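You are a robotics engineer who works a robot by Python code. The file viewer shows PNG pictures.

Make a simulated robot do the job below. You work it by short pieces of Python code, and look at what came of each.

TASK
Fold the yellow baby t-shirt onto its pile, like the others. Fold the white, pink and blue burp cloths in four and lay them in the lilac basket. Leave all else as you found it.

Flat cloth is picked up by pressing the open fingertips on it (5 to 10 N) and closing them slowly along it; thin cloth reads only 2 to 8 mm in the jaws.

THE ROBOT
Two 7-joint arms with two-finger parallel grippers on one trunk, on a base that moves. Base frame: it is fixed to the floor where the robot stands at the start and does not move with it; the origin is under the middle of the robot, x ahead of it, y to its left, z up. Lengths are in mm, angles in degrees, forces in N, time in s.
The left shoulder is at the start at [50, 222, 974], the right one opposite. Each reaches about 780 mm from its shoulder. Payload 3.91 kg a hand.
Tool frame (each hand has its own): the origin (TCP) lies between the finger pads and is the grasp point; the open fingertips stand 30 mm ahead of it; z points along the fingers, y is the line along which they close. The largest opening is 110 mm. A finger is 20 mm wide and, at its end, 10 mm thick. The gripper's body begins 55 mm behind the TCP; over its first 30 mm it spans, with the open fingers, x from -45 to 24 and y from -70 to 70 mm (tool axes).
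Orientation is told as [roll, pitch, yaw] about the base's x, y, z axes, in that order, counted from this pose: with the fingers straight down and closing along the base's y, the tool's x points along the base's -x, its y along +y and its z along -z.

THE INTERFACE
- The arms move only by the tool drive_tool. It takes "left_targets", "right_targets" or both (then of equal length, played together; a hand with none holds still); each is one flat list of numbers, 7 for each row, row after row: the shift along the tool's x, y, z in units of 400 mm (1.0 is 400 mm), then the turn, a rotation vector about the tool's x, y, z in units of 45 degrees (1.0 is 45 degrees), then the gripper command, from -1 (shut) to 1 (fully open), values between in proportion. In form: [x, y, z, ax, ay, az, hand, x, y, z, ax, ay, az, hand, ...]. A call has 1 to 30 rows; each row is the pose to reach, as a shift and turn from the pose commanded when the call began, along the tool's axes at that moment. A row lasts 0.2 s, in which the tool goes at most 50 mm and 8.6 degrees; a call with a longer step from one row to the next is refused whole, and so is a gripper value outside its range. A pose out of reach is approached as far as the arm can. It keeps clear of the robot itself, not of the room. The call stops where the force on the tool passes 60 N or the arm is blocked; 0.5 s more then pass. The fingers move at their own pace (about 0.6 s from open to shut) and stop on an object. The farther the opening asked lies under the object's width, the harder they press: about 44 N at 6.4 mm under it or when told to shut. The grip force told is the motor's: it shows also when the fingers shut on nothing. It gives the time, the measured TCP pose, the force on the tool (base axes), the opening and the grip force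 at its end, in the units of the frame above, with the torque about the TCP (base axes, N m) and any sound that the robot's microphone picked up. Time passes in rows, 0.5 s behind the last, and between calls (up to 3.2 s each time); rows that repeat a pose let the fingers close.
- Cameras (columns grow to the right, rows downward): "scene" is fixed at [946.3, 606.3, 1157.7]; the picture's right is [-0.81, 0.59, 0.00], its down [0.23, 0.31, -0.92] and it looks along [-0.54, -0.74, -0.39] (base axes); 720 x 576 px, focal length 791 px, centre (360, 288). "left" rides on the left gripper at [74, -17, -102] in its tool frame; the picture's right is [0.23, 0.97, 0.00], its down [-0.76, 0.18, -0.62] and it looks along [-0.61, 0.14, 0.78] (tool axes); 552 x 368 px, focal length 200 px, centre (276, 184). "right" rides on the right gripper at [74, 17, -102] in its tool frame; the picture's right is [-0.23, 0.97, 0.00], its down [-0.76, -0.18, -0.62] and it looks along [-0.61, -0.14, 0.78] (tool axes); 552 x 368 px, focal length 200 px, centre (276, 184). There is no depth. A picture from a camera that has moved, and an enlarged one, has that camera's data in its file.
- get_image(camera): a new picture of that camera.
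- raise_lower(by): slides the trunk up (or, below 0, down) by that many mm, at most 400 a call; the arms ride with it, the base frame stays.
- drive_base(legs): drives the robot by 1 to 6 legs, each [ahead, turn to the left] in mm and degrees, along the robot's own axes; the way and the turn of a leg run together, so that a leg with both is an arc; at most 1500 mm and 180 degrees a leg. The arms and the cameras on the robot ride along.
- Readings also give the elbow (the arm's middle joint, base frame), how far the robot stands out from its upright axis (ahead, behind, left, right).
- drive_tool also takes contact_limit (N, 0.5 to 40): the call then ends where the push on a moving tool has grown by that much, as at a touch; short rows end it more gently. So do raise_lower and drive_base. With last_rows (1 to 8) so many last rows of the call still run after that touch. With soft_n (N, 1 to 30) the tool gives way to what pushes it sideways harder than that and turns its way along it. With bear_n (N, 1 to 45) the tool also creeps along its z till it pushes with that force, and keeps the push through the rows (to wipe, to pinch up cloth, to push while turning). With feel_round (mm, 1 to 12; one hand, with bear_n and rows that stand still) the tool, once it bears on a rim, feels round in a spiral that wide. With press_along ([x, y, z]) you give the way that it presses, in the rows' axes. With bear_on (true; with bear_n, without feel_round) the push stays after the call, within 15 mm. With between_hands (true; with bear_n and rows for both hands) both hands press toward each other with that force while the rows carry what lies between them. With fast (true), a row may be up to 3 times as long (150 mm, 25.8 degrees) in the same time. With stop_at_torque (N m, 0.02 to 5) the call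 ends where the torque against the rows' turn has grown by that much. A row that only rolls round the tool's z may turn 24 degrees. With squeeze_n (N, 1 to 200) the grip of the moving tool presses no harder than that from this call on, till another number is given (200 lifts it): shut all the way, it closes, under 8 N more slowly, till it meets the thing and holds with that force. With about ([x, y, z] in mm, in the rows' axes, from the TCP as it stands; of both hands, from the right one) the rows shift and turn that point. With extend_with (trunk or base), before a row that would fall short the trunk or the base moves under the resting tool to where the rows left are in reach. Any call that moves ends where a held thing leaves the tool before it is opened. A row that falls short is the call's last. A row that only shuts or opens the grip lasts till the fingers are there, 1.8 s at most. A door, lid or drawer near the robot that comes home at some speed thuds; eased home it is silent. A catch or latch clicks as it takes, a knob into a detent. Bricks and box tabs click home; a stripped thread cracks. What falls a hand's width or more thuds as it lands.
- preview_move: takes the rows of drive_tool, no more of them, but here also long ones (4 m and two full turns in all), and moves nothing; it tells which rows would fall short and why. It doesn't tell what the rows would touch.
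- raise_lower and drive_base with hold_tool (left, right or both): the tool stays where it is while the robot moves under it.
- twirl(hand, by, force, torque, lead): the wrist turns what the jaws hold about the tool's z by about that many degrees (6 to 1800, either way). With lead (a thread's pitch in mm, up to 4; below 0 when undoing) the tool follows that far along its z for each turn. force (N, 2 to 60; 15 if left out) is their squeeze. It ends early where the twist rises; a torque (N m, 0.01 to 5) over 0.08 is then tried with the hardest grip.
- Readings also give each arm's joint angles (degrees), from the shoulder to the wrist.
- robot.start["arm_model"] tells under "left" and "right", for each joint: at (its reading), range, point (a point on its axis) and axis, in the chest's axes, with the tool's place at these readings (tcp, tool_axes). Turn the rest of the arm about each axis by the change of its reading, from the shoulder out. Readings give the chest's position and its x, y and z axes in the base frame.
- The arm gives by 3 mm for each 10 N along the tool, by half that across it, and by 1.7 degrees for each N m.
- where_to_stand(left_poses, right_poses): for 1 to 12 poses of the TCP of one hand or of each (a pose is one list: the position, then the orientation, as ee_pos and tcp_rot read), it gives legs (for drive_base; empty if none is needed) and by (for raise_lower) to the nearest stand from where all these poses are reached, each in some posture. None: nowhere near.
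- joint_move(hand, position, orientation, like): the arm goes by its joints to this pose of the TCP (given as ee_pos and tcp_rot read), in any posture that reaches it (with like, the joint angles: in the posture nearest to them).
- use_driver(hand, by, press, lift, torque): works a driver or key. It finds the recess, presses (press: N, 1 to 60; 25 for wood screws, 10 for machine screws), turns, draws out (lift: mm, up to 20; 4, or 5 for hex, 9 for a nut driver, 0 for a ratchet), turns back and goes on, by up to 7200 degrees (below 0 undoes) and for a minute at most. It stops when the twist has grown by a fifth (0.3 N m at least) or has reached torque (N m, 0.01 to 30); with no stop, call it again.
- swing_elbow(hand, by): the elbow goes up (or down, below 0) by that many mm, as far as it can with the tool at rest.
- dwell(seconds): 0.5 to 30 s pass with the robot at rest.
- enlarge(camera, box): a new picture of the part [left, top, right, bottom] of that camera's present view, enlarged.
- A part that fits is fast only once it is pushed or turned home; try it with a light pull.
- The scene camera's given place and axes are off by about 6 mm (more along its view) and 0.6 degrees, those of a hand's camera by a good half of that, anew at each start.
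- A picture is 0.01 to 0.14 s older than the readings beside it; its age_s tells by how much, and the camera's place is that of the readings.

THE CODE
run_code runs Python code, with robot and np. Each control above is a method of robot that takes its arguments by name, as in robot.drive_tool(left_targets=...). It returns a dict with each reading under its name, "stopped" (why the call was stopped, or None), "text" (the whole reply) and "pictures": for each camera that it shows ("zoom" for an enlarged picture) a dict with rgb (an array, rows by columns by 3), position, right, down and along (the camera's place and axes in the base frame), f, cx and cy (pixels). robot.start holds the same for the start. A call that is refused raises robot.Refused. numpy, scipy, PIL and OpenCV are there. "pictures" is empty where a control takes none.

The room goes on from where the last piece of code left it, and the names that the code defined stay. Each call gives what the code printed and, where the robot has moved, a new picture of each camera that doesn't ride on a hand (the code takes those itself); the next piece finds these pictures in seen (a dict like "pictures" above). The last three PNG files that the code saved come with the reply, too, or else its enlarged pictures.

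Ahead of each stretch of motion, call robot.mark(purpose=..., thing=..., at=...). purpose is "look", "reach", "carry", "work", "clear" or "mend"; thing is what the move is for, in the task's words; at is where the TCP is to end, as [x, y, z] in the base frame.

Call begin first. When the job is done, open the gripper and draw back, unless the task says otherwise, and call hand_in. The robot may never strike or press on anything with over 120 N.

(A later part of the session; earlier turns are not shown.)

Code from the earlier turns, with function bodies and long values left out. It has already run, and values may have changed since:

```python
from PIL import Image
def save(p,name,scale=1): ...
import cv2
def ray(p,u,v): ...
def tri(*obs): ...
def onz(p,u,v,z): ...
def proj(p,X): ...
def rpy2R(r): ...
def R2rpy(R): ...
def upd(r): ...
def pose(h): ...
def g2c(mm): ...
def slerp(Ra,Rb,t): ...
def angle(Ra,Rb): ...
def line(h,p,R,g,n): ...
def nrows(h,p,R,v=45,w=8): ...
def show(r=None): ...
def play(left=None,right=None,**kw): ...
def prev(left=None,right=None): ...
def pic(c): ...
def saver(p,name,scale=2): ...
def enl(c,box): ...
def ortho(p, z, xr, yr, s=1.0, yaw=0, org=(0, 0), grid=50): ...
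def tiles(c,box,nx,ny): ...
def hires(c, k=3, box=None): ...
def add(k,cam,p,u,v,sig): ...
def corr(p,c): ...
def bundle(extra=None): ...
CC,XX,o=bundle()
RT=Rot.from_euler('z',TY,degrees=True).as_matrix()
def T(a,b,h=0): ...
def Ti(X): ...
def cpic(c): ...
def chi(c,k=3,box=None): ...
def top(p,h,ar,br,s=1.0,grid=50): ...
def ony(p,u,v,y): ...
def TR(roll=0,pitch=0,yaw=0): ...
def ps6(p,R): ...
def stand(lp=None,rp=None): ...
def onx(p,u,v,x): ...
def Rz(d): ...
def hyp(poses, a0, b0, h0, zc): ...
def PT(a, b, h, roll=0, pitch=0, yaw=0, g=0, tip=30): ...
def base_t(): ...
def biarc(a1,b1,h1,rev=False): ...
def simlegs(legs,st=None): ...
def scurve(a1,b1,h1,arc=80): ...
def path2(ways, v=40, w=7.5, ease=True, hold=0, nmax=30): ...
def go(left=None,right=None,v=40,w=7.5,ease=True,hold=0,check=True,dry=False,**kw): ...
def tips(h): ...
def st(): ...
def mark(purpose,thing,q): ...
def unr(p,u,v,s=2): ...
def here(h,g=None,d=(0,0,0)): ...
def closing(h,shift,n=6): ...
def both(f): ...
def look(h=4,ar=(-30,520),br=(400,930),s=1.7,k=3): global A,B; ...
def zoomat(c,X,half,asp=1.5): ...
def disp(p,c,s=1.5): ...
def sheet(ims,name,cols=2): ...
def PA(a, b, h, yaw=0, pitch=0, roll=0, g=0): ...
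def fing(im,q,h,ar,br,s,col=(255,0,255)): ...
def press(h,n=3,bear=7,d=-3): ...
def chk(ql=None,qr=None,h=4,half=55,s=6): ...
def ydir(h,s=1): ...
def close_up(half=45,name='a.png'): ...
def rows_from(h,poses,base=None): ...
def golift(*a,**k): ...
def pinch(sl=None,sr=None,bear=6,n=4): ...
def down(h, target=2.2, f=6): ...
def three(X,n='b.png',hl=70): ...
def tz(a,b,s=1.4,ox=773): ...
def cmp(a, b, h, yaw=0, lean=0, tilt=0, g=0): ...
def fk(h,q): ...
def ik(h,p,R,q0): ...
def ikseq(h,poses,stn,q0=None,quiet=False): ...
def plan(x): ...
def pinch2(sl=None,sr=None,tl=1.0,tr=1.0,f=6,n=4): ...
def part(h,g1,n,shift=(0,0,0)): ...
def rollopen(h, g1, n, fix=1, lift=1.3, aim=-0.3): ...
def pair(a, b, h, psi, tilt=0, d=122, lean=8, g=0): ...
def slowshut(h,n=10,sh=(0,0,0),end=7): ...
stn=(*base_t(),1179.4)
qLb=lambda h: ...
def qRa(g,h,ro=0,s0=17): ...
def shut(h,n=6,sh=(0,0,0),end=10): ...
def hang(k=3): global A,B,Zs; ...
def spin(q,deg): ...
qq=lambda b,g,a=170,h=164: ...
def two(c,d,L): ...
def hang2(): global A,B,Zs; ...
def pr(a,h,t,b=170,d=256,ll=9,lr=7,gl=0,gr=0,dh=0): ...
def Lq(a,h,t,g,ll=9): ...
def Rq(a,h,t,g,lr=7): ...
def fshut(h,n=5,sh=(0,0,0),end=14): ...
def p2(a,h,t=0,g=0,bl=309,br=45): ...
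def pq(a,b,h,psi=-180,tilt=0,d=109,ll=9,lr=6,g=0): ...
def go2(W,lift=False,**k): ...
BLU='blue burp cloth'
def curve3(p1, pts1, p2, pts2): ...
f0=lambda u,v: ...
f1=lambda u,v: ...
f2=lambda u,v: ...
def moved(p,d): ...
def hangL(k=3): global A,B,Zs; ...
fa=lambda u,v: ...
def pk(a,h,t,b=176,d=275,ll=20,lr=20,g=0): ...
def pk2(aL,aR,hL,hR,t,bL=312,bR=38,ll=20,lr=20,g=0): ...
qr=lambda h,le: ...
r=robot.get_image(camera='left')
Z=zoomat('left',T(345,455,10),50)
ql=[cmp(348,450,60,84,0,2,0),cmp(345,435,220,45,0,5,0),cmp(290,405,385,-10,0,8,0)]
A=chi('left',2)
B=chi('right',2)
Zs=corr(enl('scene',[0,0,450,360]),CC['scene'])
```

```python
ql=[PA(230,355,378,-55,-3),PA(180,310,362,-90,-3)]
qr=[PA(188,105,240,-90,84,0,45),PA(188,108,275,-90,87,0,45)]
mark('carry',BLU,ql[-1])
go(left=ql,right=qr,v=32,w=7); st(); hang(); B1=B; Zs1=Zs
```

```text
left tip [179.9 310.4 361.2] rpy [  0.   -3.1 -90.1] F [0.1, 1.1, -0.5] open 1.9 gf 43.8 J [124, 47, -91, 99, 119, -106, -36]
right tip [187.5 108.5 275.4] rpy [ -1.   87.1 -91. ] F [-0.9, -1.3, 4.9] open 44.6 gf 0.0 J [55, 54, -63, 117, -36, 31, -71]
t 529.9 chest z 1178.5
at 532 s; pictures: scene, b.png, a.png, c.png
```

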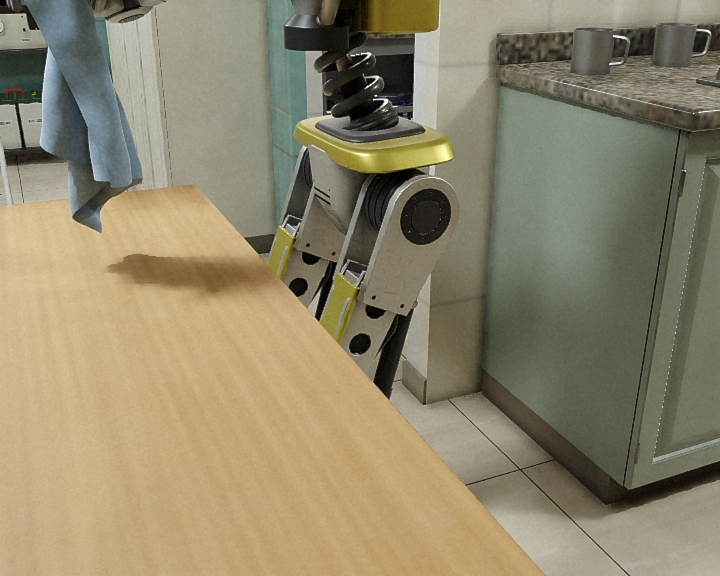

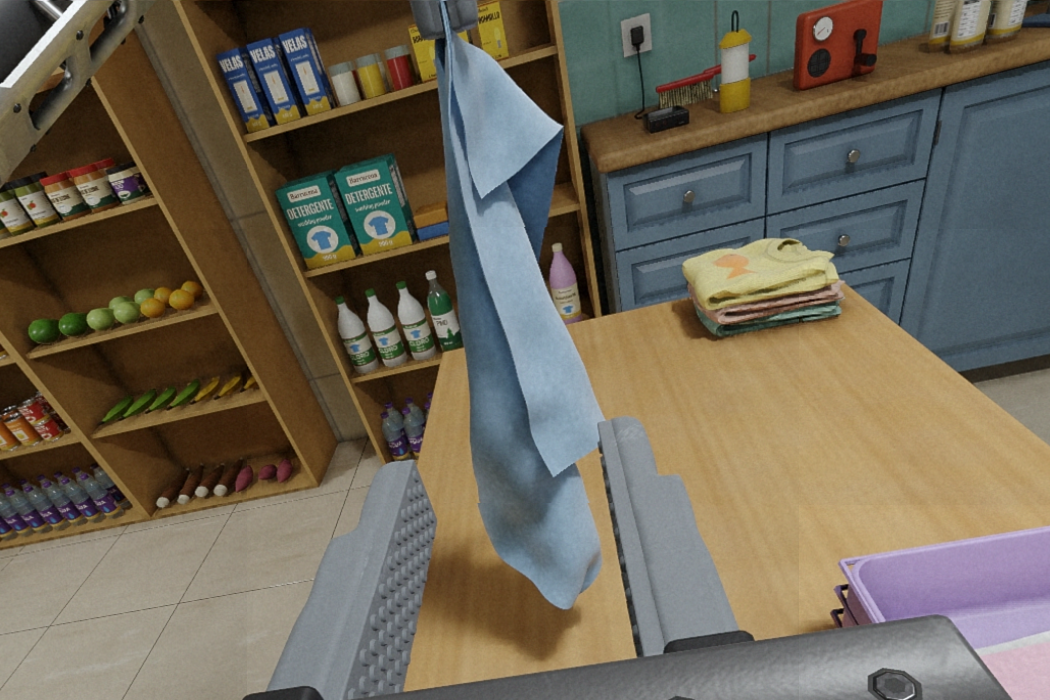

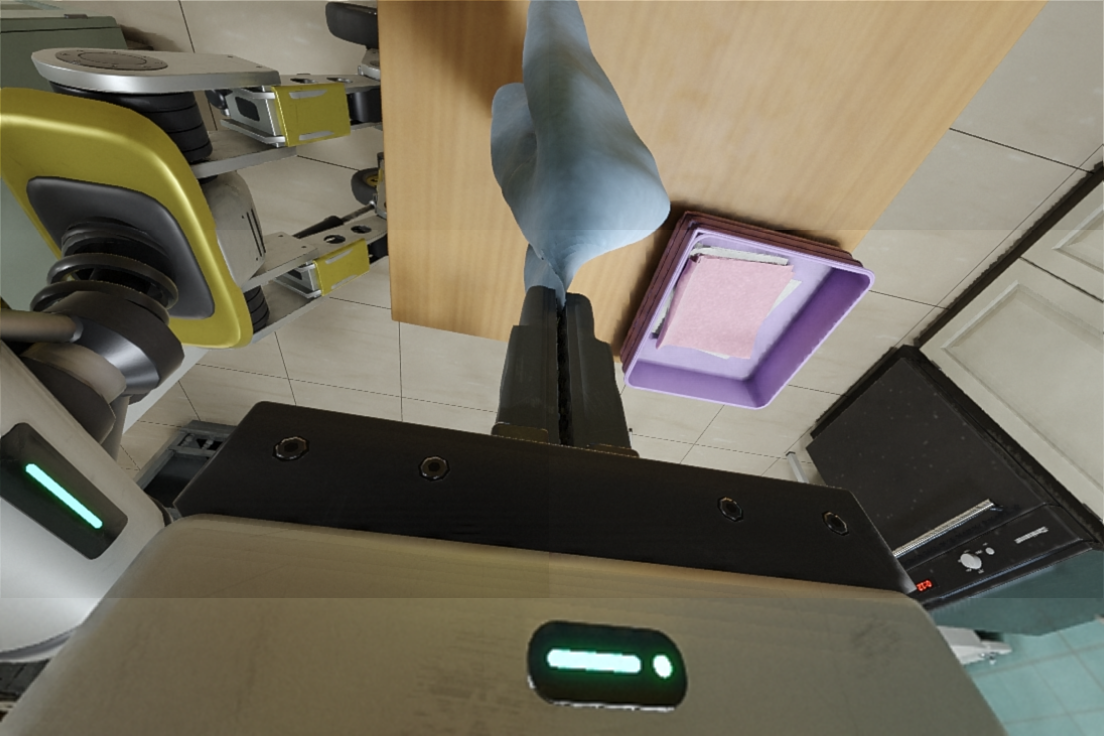

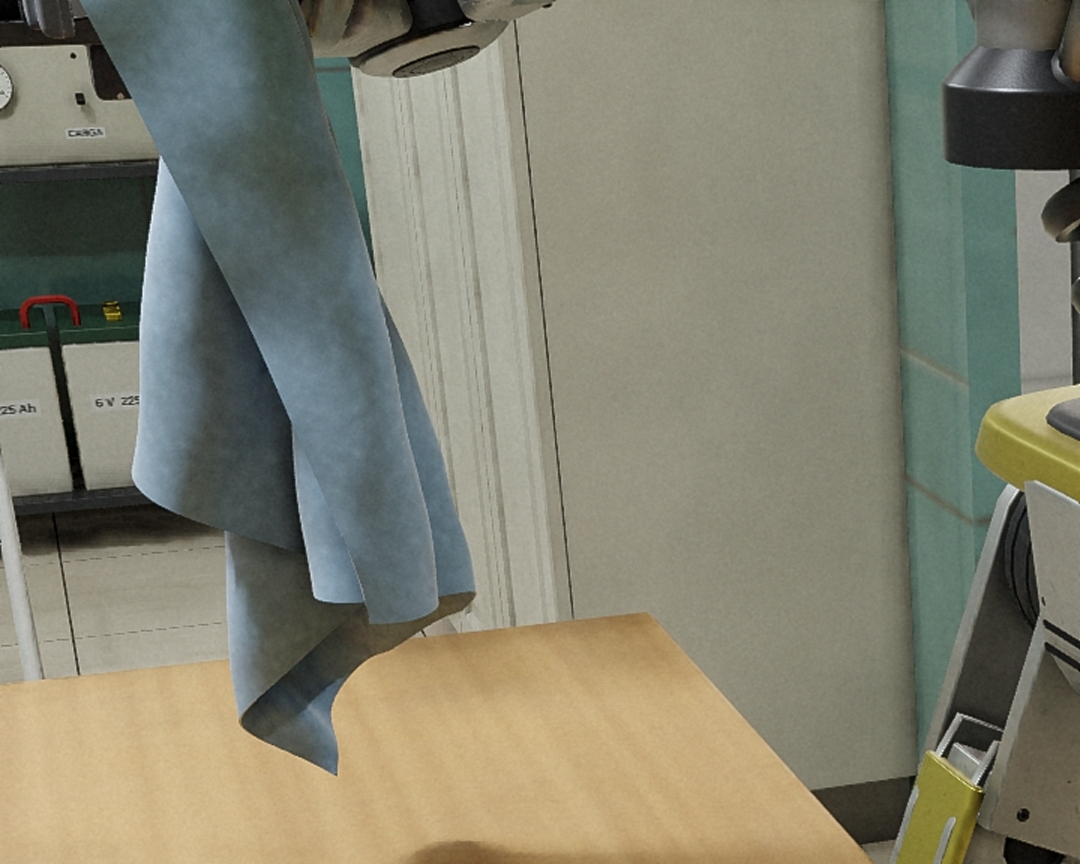

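```python
def alongb(P_,u,v,bs):
    o,d=ray(P_,u,v); t=Ti(o); dd=RT.T@d
    return [(t+(b-t[1])/dd[1]*dd).round() for b in bs]
g=tips('left')
for nm,(u,v) in dict(c1=(483,198),f1=(562,125),c2=(555,476),f2=(612,432),top=(447,30),low=(565,608)).items():
    ps=alongb(B1,u+300,v,(250,270,290,310,330)); print(nm,[(p.tolist(),round(float(np.linalg.norm(p-g)))) for p in ps])
x,e=tri((B1,612+300,428),(Zs1,133/1.5,478/1.5)); print(Ti(x),e)
x,e=tri((B1,562+300,125),(A,668,205)); print(Ti(x),e)
Z=zoomat('right',T(195,290,225),130); Image.fromarray(cv2.resize(np.asarray(Z['rgb']).astype(np.uint8),None,fx=2.3,fy=2.3,interpolation=cv2.INTER_CUBIC)).save('a.png')
```

```text
c1 [([180.0, 250.0, 309.0], 80), ([178.0, 270.0, 306.0], 68), ([176.0, 290.0, 302.0], 63), ([174.0, 310.0, 299.0], 62), ([172.0, 330.0, 295.0], 69)]
f1 [([215.0, 250.0, 326.0], 78), ([215.0, 270.0, 323.0], 66), ([216.0, 290.0, 321.0], 58), ([217.0, 310.0, 319.0], 56), ([217.0, 330.0, 316.0], 62)]
c2 [([183.0, 250.0, 173.0], 198), ([181.0, 270.0, 159.0], 206), ([179.0, 290.0, 146.0], 216), ([177.0, 310.0, 132.0], 229), ([176.0, 330.0, 119.0], 243)]
f2 [([216.0, 250.0, 193.0], 182), ([217.0, 270.0, 181.0], 188), ([218.0, 290.0, 169.0], 197), ([219.0, 310.0, 157.0], 208), ([219.0, 330.0, 145.0], 221)]
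top [([181.0, 250.0, 360.0], 60), ([180.0, 270.0, 360.0], 40), ([178.0, 290.0, 361.0], 20), ([176.0, 310.0, 361.0], 4), ([174.0, 330.0, 361.0], 20)]
low [([169.0, 250.0, 69.0], 299), ([167.0, 270.0, 48.0], 316), ([164.0, 290.0, 27.0], 335), ([161.0, 310.0, 6.0], 356), ([158.0, 330.0, -16.0], 378)]
[220.8 322.7 151.8] [1.5, 1.5]
[218.7 343.5 315. ] [0.9, 0.9]
at 532 s; pictures: a.png
```

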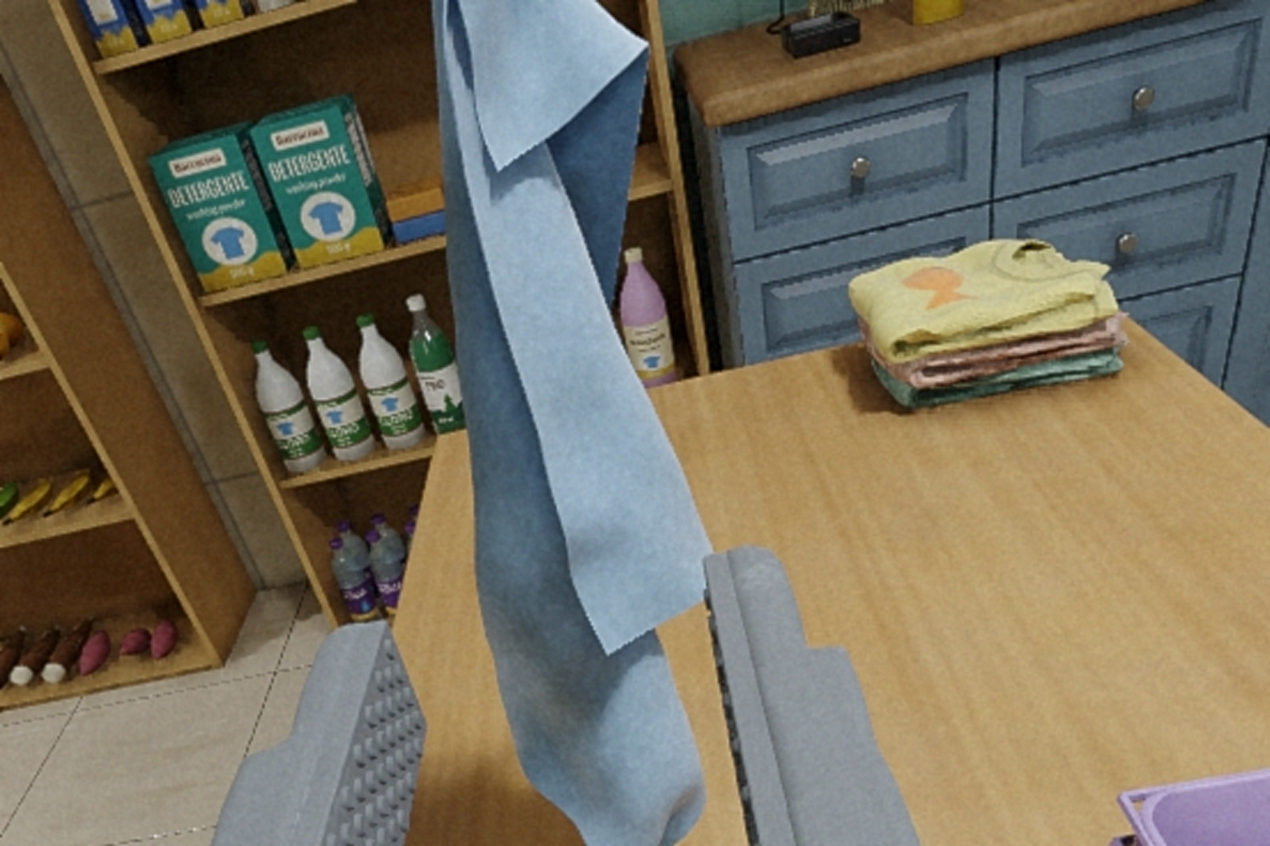

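```python
qr=[PA(172,185,165,-105,82,0,40)]
ikseq('right',qr+[PA(170,270,150,-115,80),PA(190,300,150,-120,80)],stn)
mark('reach',BLU,qr[-1])
go(right=qr,v=36,w=7); st(); hang(); B2=B
Z=zoomat('right',T(185,300,140),90); Z2=Z; Image.fromarray(cv2.resize(np.asarray(Z['rgb']).astype(np.uint8),None,fx=2,fy=2,interpolation=cv2.INTER_CUBIC)).save('a.png')
```

```text
right 0 [172. 185. 165.] [  23   32  -49  120 -113   28  -26] 
  right 1 [170. 270. 150.] [   7    2  -43  115 -149   42  -21] 
  right 2 [190. 300. 150.] [   5   -8  -42  109 -158   41  -22] 
left tip [180.2 310.5 360.9] rpy [ -0.   -3.2 -89.9] F [-0.1, 0.2, 0.2] open 1.9 gf 44.0 J [124, 47, -91, 99, 119, -106, -36]
right tip [171.5 184.6 163.9] rpy [  -0.6   82.1 -105.4] F [-1.5, -0.4, 5.7] open 41.5 gf 0.1 J [68, 42, -101, 121, -50, -12, -65]
t 533.2 chest z 1178.7
at 533 s; pictures: scene, b.png, c.png, a.png
```

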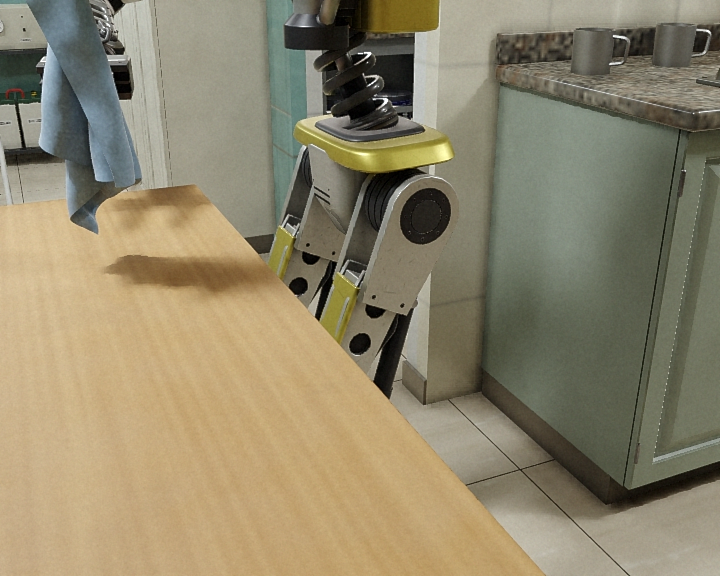

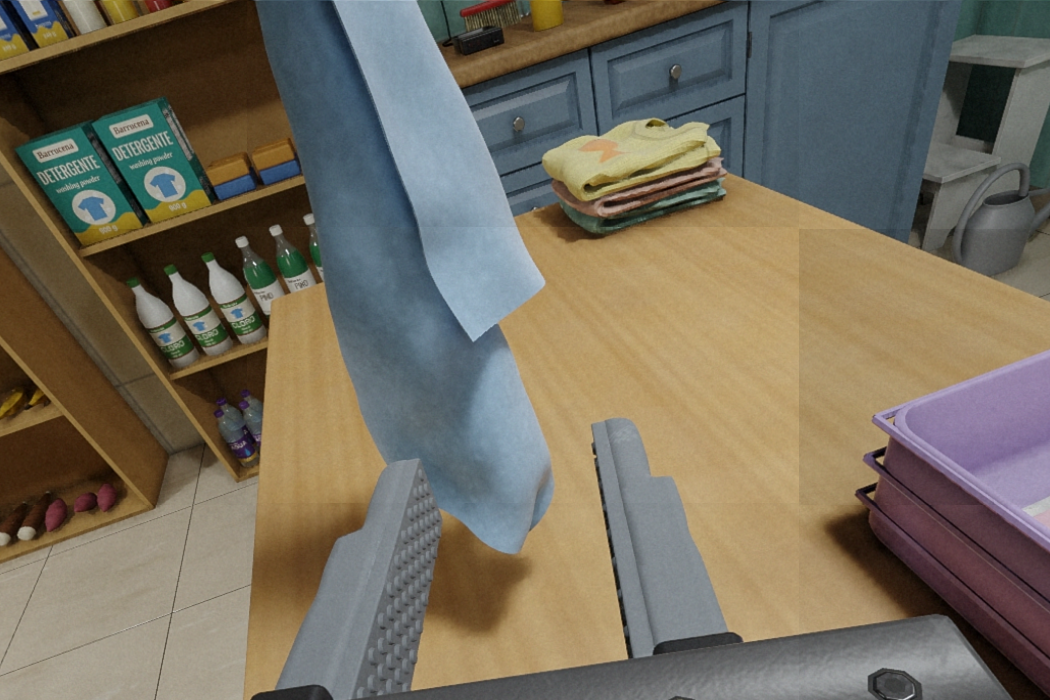

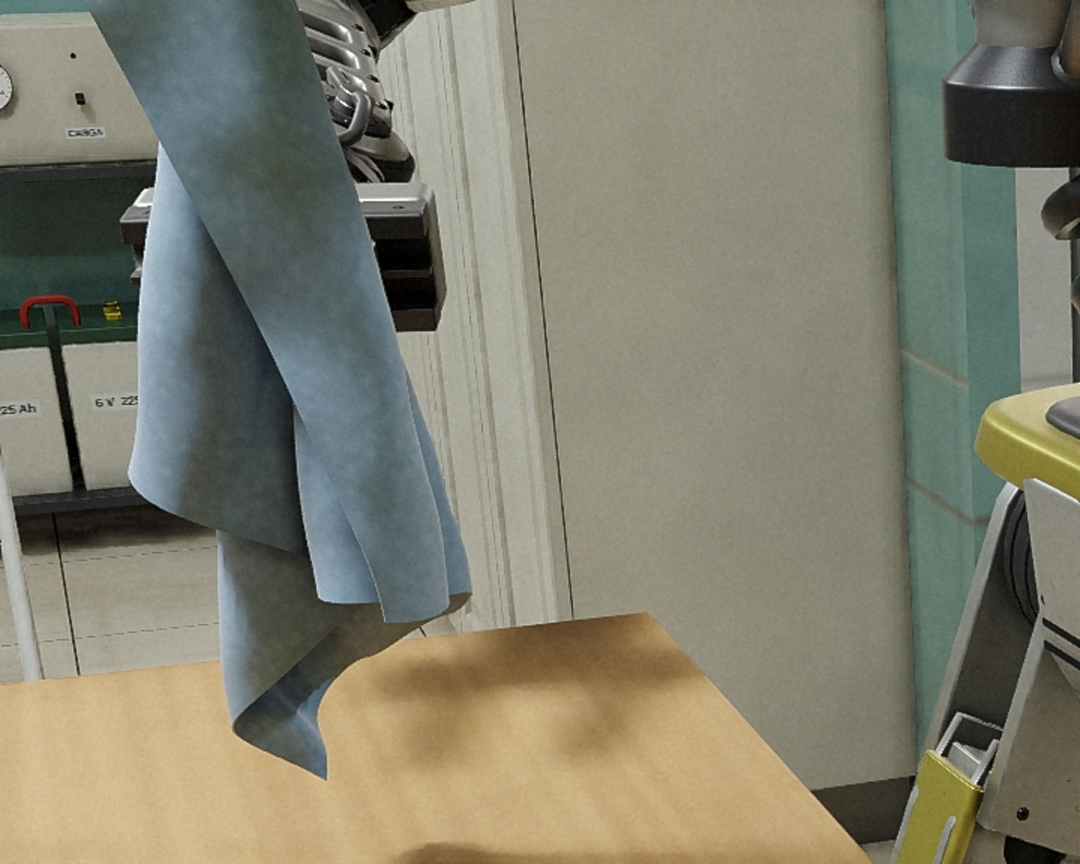

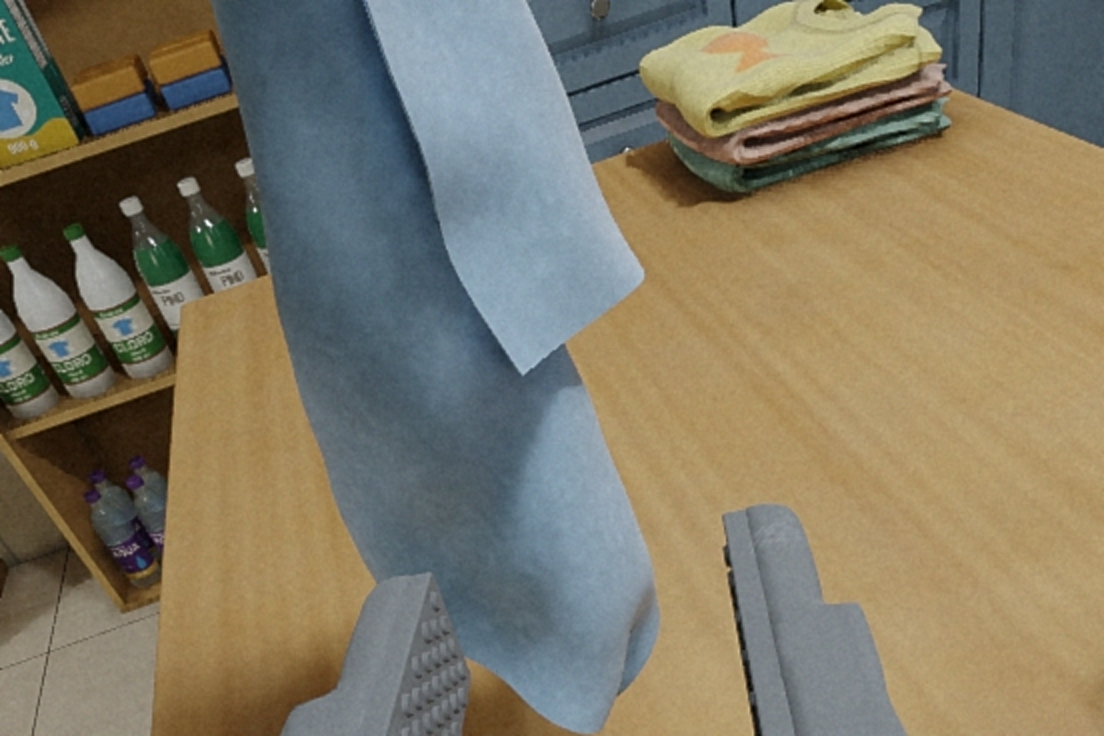

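```python
x,e=tri((B1,855,476),(B2,773,341)); C2=Ti(x); print('corner',C2,e)
x,e=tri((B2,845,284),(Zs,130/1.5,478/1.5)); print('fold',Ti(x),e)
x,e=tri((B1,865,608),(B2,815,554)); print('low',Ti(x),e)
print('edge up')
e1=[(855,476),(843,457),(831,432),(826,405),(817,370),(800,315),(785,270),(772,228)]
e2=[(773,341),(758,320),(742,297),(728,268),(718,225),(700,175),(680,110),(660,60),(635,0)]
curve3(B2,e2[1:7],B1,e1)
print('near side fold')
s2=[(625,280),(640,350),(665,415),(685,460)]
sS=[(x/1.5,y/1.5) for x,y in[(375,270),(400,360),(425,430),(450,510),(470,590)]]
curve3(B2,s2,Zs,sS)
```

```text
corner [178.6 286.8 148.9] [1.2, 1.2]
fold [220.1 316.8 149.6] [3.1, 3.1]
low [165.5 276.8  41.2] [0.3, 0.3]
edge up
[758 320] [175. 292. 157.] [0.1, 0.1]
[742 297] [172. 297. 166.] [0.1, 0.1]
[728 268] [170. 298. 177.] [0.0, 0.0]
[718 225] [172. 293. 193.] [0.0, 0.0]
[700 175] [172. 296. 208.] [0.0, 0.0]
[680 110] [172. 291. 227.] [0.0, 0.0]
near side fold
[625 280] [136. 278. 191.] [0.0, 0.0]
[640 350] [132. 265. 173.] [0.0, 0.0]
[665 415] [126. 292. 133.] [0.0, 0.0]
[685 460] [124. 305. 101.] [0.2, 0.2]
at 533 s; pictures: none, as the robot has not moved
```

```python
ql=[PA(180,310,380,-45,-2)]
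qr=[PA(186,222,184,-100,82,0,30)]
mark('reach',BLU,qr[-1])
go(left=ql,right=qr,v=20,w=5.5); st(); hang(); B3=B
Z=zoomat('right',T(195,295,170),70); Z3=Z; Image.fromarray(cv2.resize(np.asarray(Z['rgb']).astype(np.uint8),None,fx=2,fy=2,interpolation=cv2.INTER_CUBIC)).save('a.png')
```

```text
left tip [179.8 309.5 380.3] rpy [ -0.1  -1.8 -45. ] F [-0.4, 1.4, -0.2] open 1.9 gf 43.8 J [130, 45, -96, 97, 121, -106, 8]
right tip [186.7 221.9 184.4] rpy [  -0.6   82.  -100.9] F [-1.3, -1.9, 6.1] open 29.4 gf 0.0 J [71, 35, -98, 114, -48, -6, -63]
t 535.8 chest z 1180.5
at 536 s; pictures: scene, b.png, c.png, a.png
```

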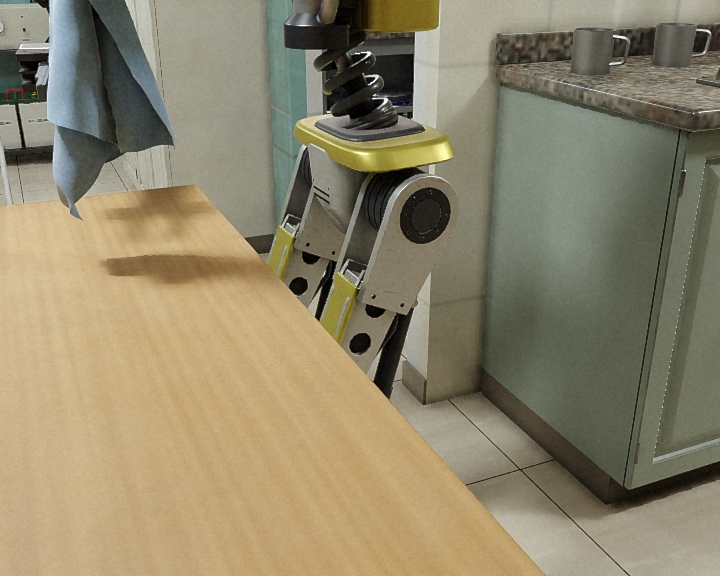

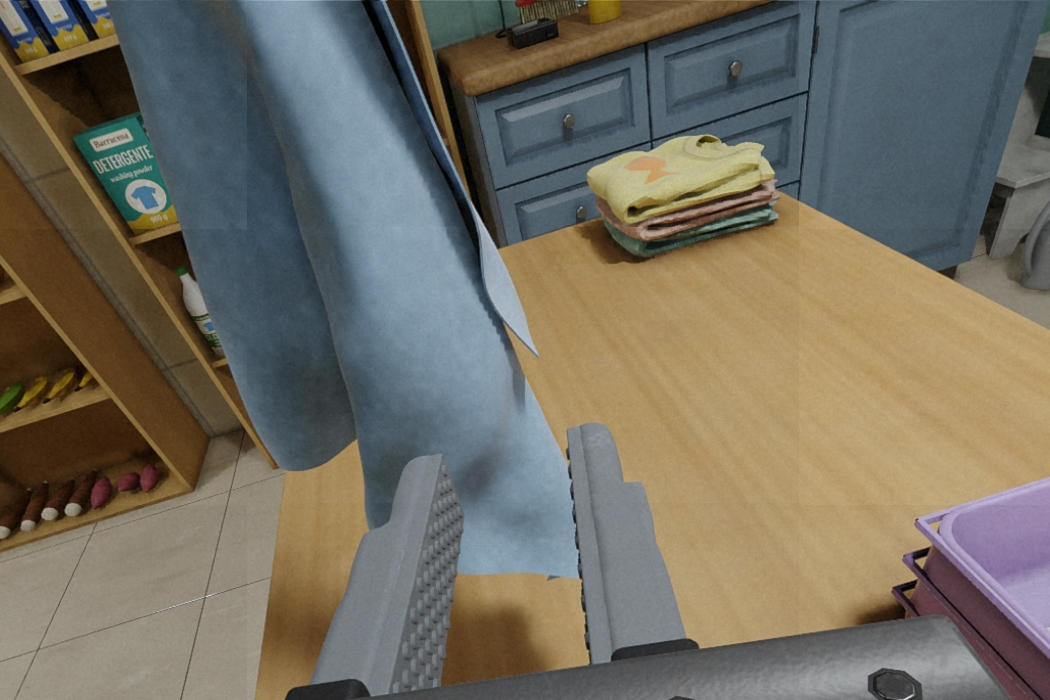

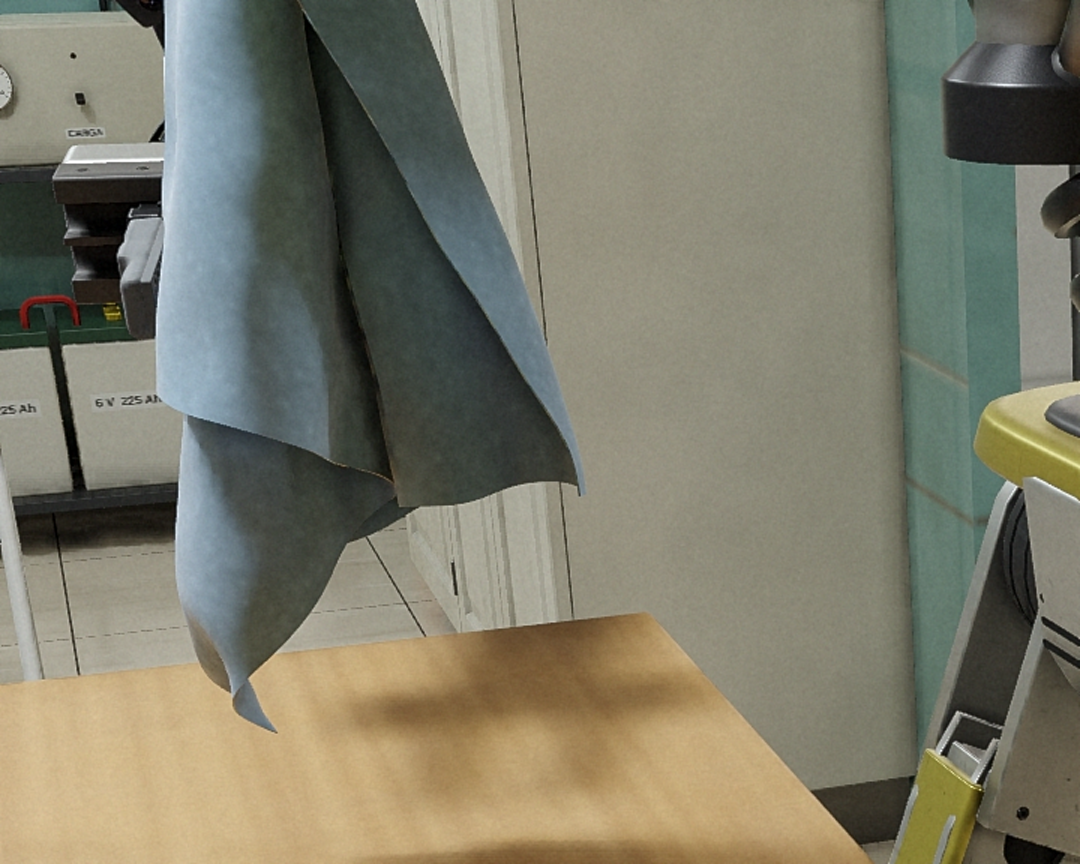

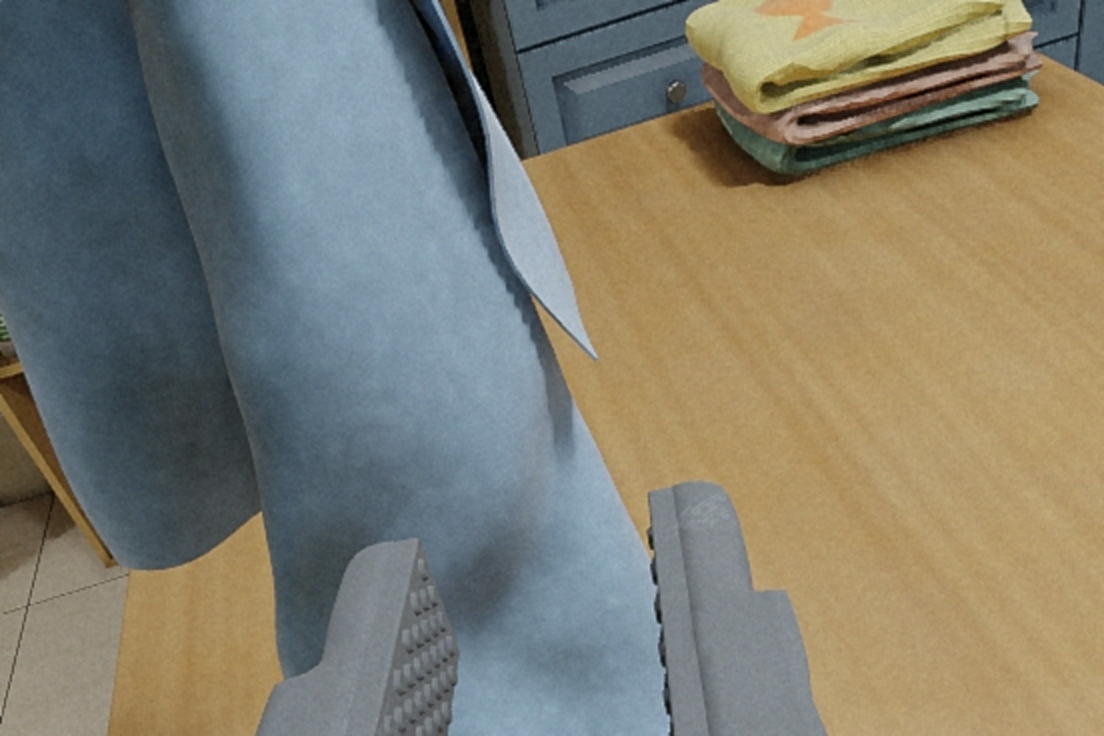

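```python
hang(); B3=B
def alongh(P_,u,v,hs):
    o,d=ray(P_,u,v); t=Ti(o); dd=RT.T@d
    return [(t+(h-t[2])/dd[2]*dd).round(1) for h in hs]
Z=zoomat('right',T(195,295,170),70); Z3=Z; Image.fromarray(cv2.resize(np.asarray(Z['rgb']).astype(np.uint8),None,fx=2,fy=2,interpolation=cv2.INTER_CUBIC)).save('a.png')
print(alongh(B3,838,356,(165,168.5,172)))
```

```text
[array([206.4, 307.5, 165. ]), array([205.7, 301. , 168.5]), array([205. , 294.5, 172. ])]
at 536 s; pictures: b.png, c.png, a.png
```

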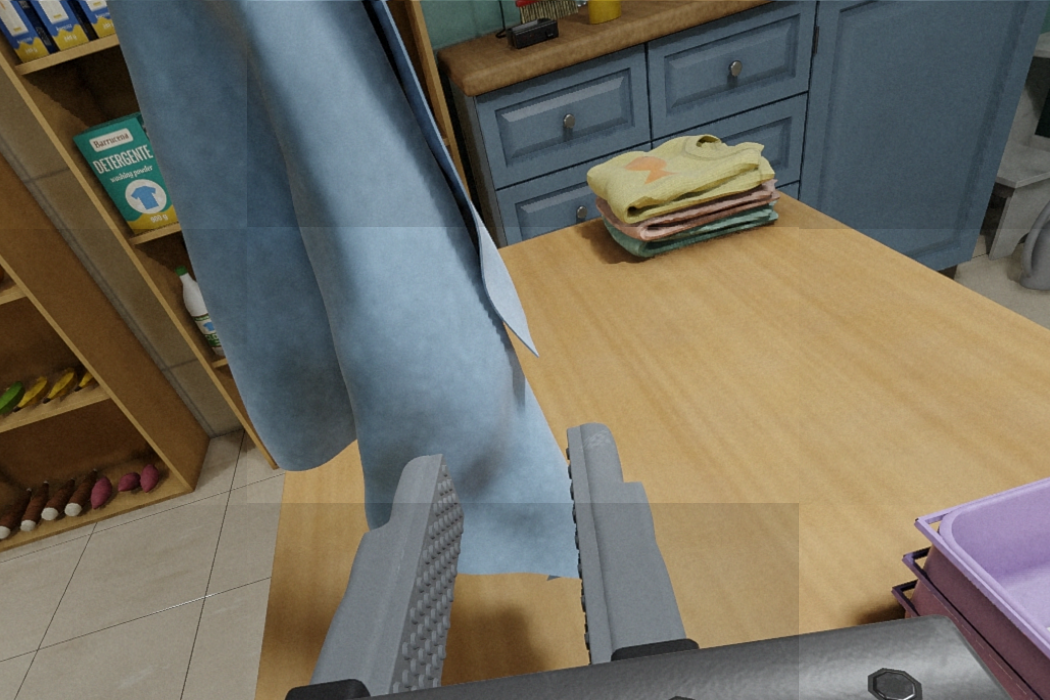

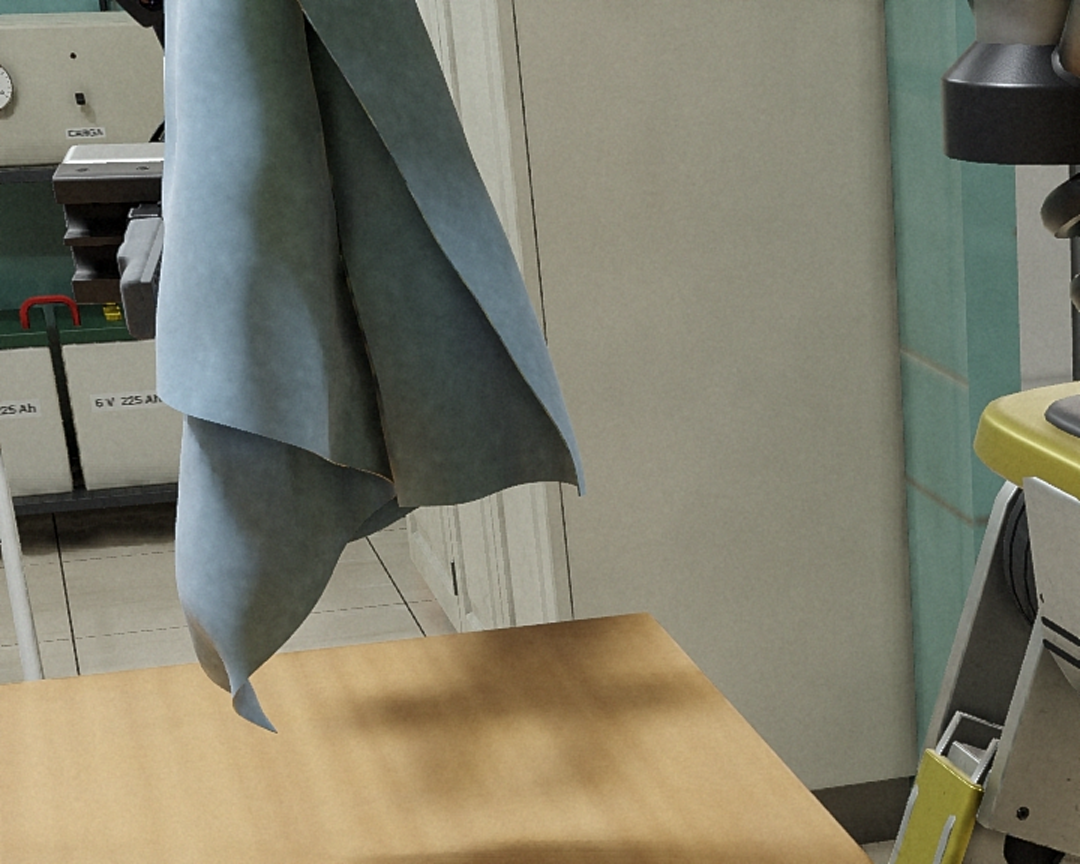

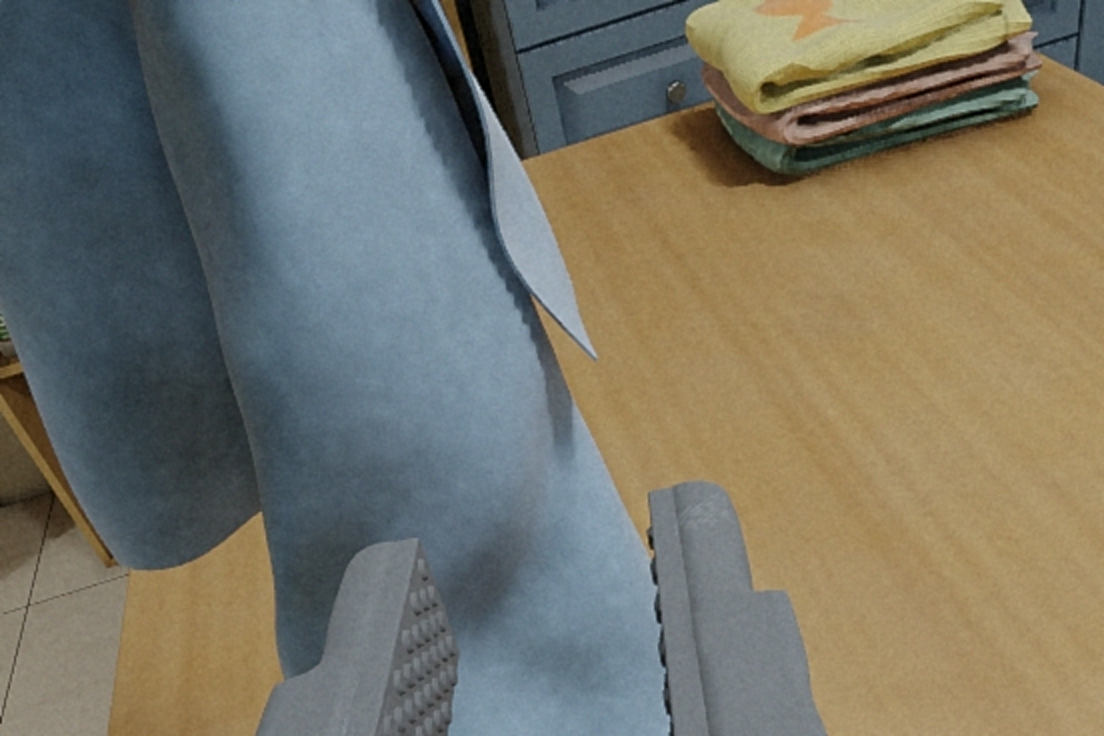

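```python
qr=[PA(205,286,180,-97,82,0,28)]
go(right=qr+[PA(209,324,176,-97,82,0,28)],dry=True)
mark('reach',BLU,qr[-1])
go(right=qr,v=22,w=5.5); st(); B4=chi('right',3)
Z=zoomat('right',T(205,305,175),45); Z4=Z; Image.fromarray(cv2.resize(np.asarray(Z['rgb']).astype(np.uint8),None,fx=2,fy=2,interpolation=cv2.INTER_CUBIC)).save('a.png')
```

```text
PREVIEW (4 rows): every row is in reach
left tip [179.9 309.9 380.5] rpy [ -0.1  -1.8 -45.1] F [-0.5, 1.4, -0.1] open 1.9 gf 44.4 J [130, 45, -96, 97, 121, -106, 8]
right tip [204.9 286.6 180.7] rpy [ -0.2  82.1 -97.2] F [-1.4, -0.7, 4.8] open 29.4 gf 0.1 J [69, 22, -94, 100, -49, 0, -62]
t 537.2 chest z 1180.5
at 539 s; pictures: scene, a.png
```

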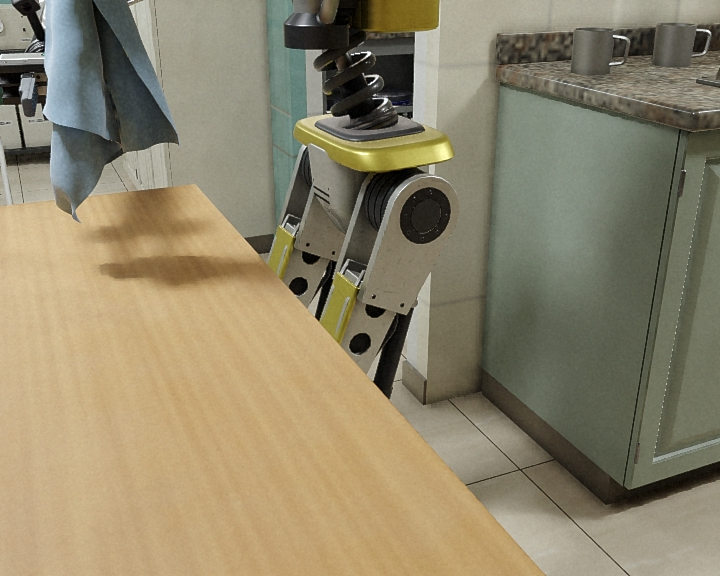

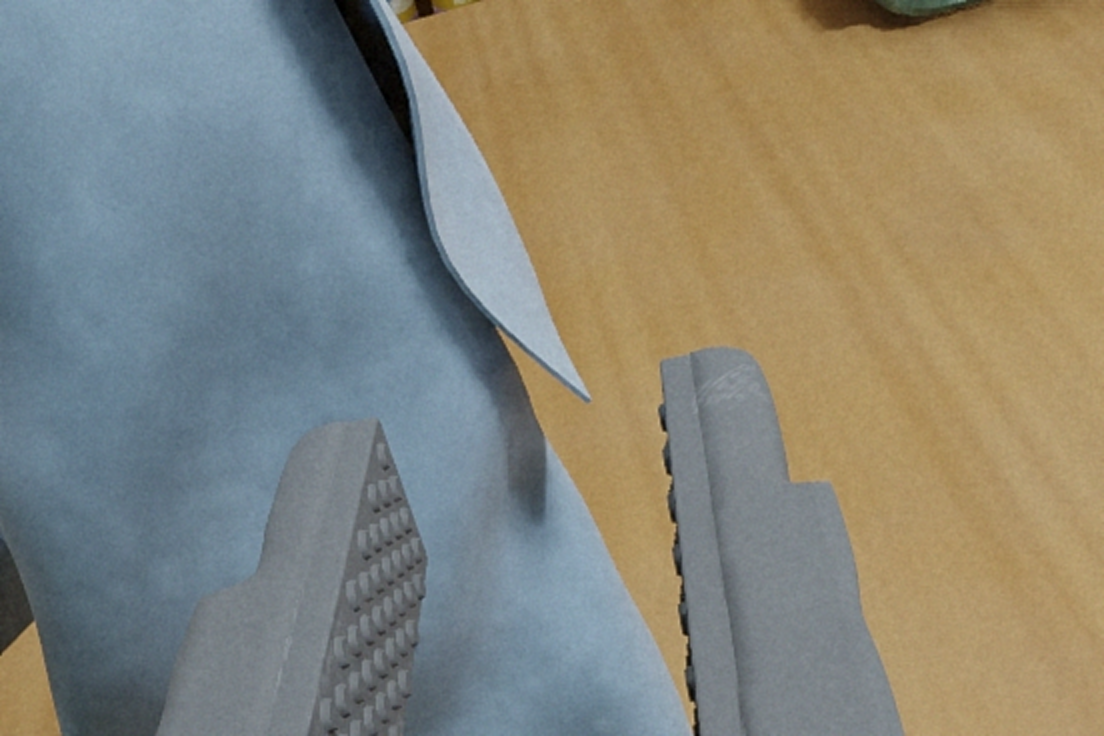

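```python
x,e=tri((Z3,597/2,359/2),(Z4,590/2,401/2)); print(Ti(x),e)
print(alongh(Z4,590/2,401/2,(165,168.5,172)))
for u,v in((500,330),(450,265),(420,170),(530,265),(545,330)): print((u,v),[p.tolist() for p in alongb(Z4,u/2,v/2,(305,320,340))])
```

```text
[209.7 332.2 151.1] [0.4, 0.4]
[array([209.9, 312.7, 165. ]), array([209.8, 307.8, 168.5]), array([209.8, 303. , 172. ])]
(500, 330) [[202.0, 305.0, 184.0], [201.0, 320.0, 175.0], [200.0, 340.0, 162.0]]
(450, 265) [[198.0, 305.0, 194.0], [197.0, 320.0, 186.0], [196.0, 340.0, 175.0]]
(420, 170) [[198.0, 305.0, 206.0], [197.0, 320.0, 199.0], [196.0, 340.0, 189.0]]
(530, 265) [[207.0, 305.0, 191.0], [207.0, 320.0, 183.0], [207.0, 340.0, 171.0]]
(545, 330) [[207.0, 305.0, 182.0], [207.0, 320.0, 173.0], [206.0, 340.0, 160.0]]
at 539 s; pictures: none, as the robot has not moved
```

```python
qr=[PA(210,329,175,-95,82,0,27)]
mark('reach',BLU,qr[-1])
go(right=qr,v=14,w=5.5); st(); B5=chi('right',3)
Z=zoomat('right',T(208,320,175),45); Z5=Z; Image.fromarray(cv2.resize(np.asarray(Z['rgb']).astype(np.uint8),None,fx=2,fy=2,interpolation=cv2.INTER_CUBIC)).save('a.png')
Zs=corr(enl('scene',[0,0,200,160]),CC['scene']); Image.fromarray(disp(Zs,'scene',1.3)).save('c.png')
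```

```text
left tip [179.9 309.8 380.5] rpy [ -0.1  -1.8 -45.1] F [-0.6, 1.2, -0.1] open 1.9 gf 44.1 J [130, 45, -96, 97, 121, -106, 8]
right tip [210.  328.7 174.1] rpy [  3.1  81.9 -91.9] F [-1.1, -1.3, 4.4] open 26.7 gf 0.1 J [67, 14, -91, 90, -50, 4, -64]
t 540.3 chest z 1180.5
at 543 s; pictures: scene, a.png, c.png
```

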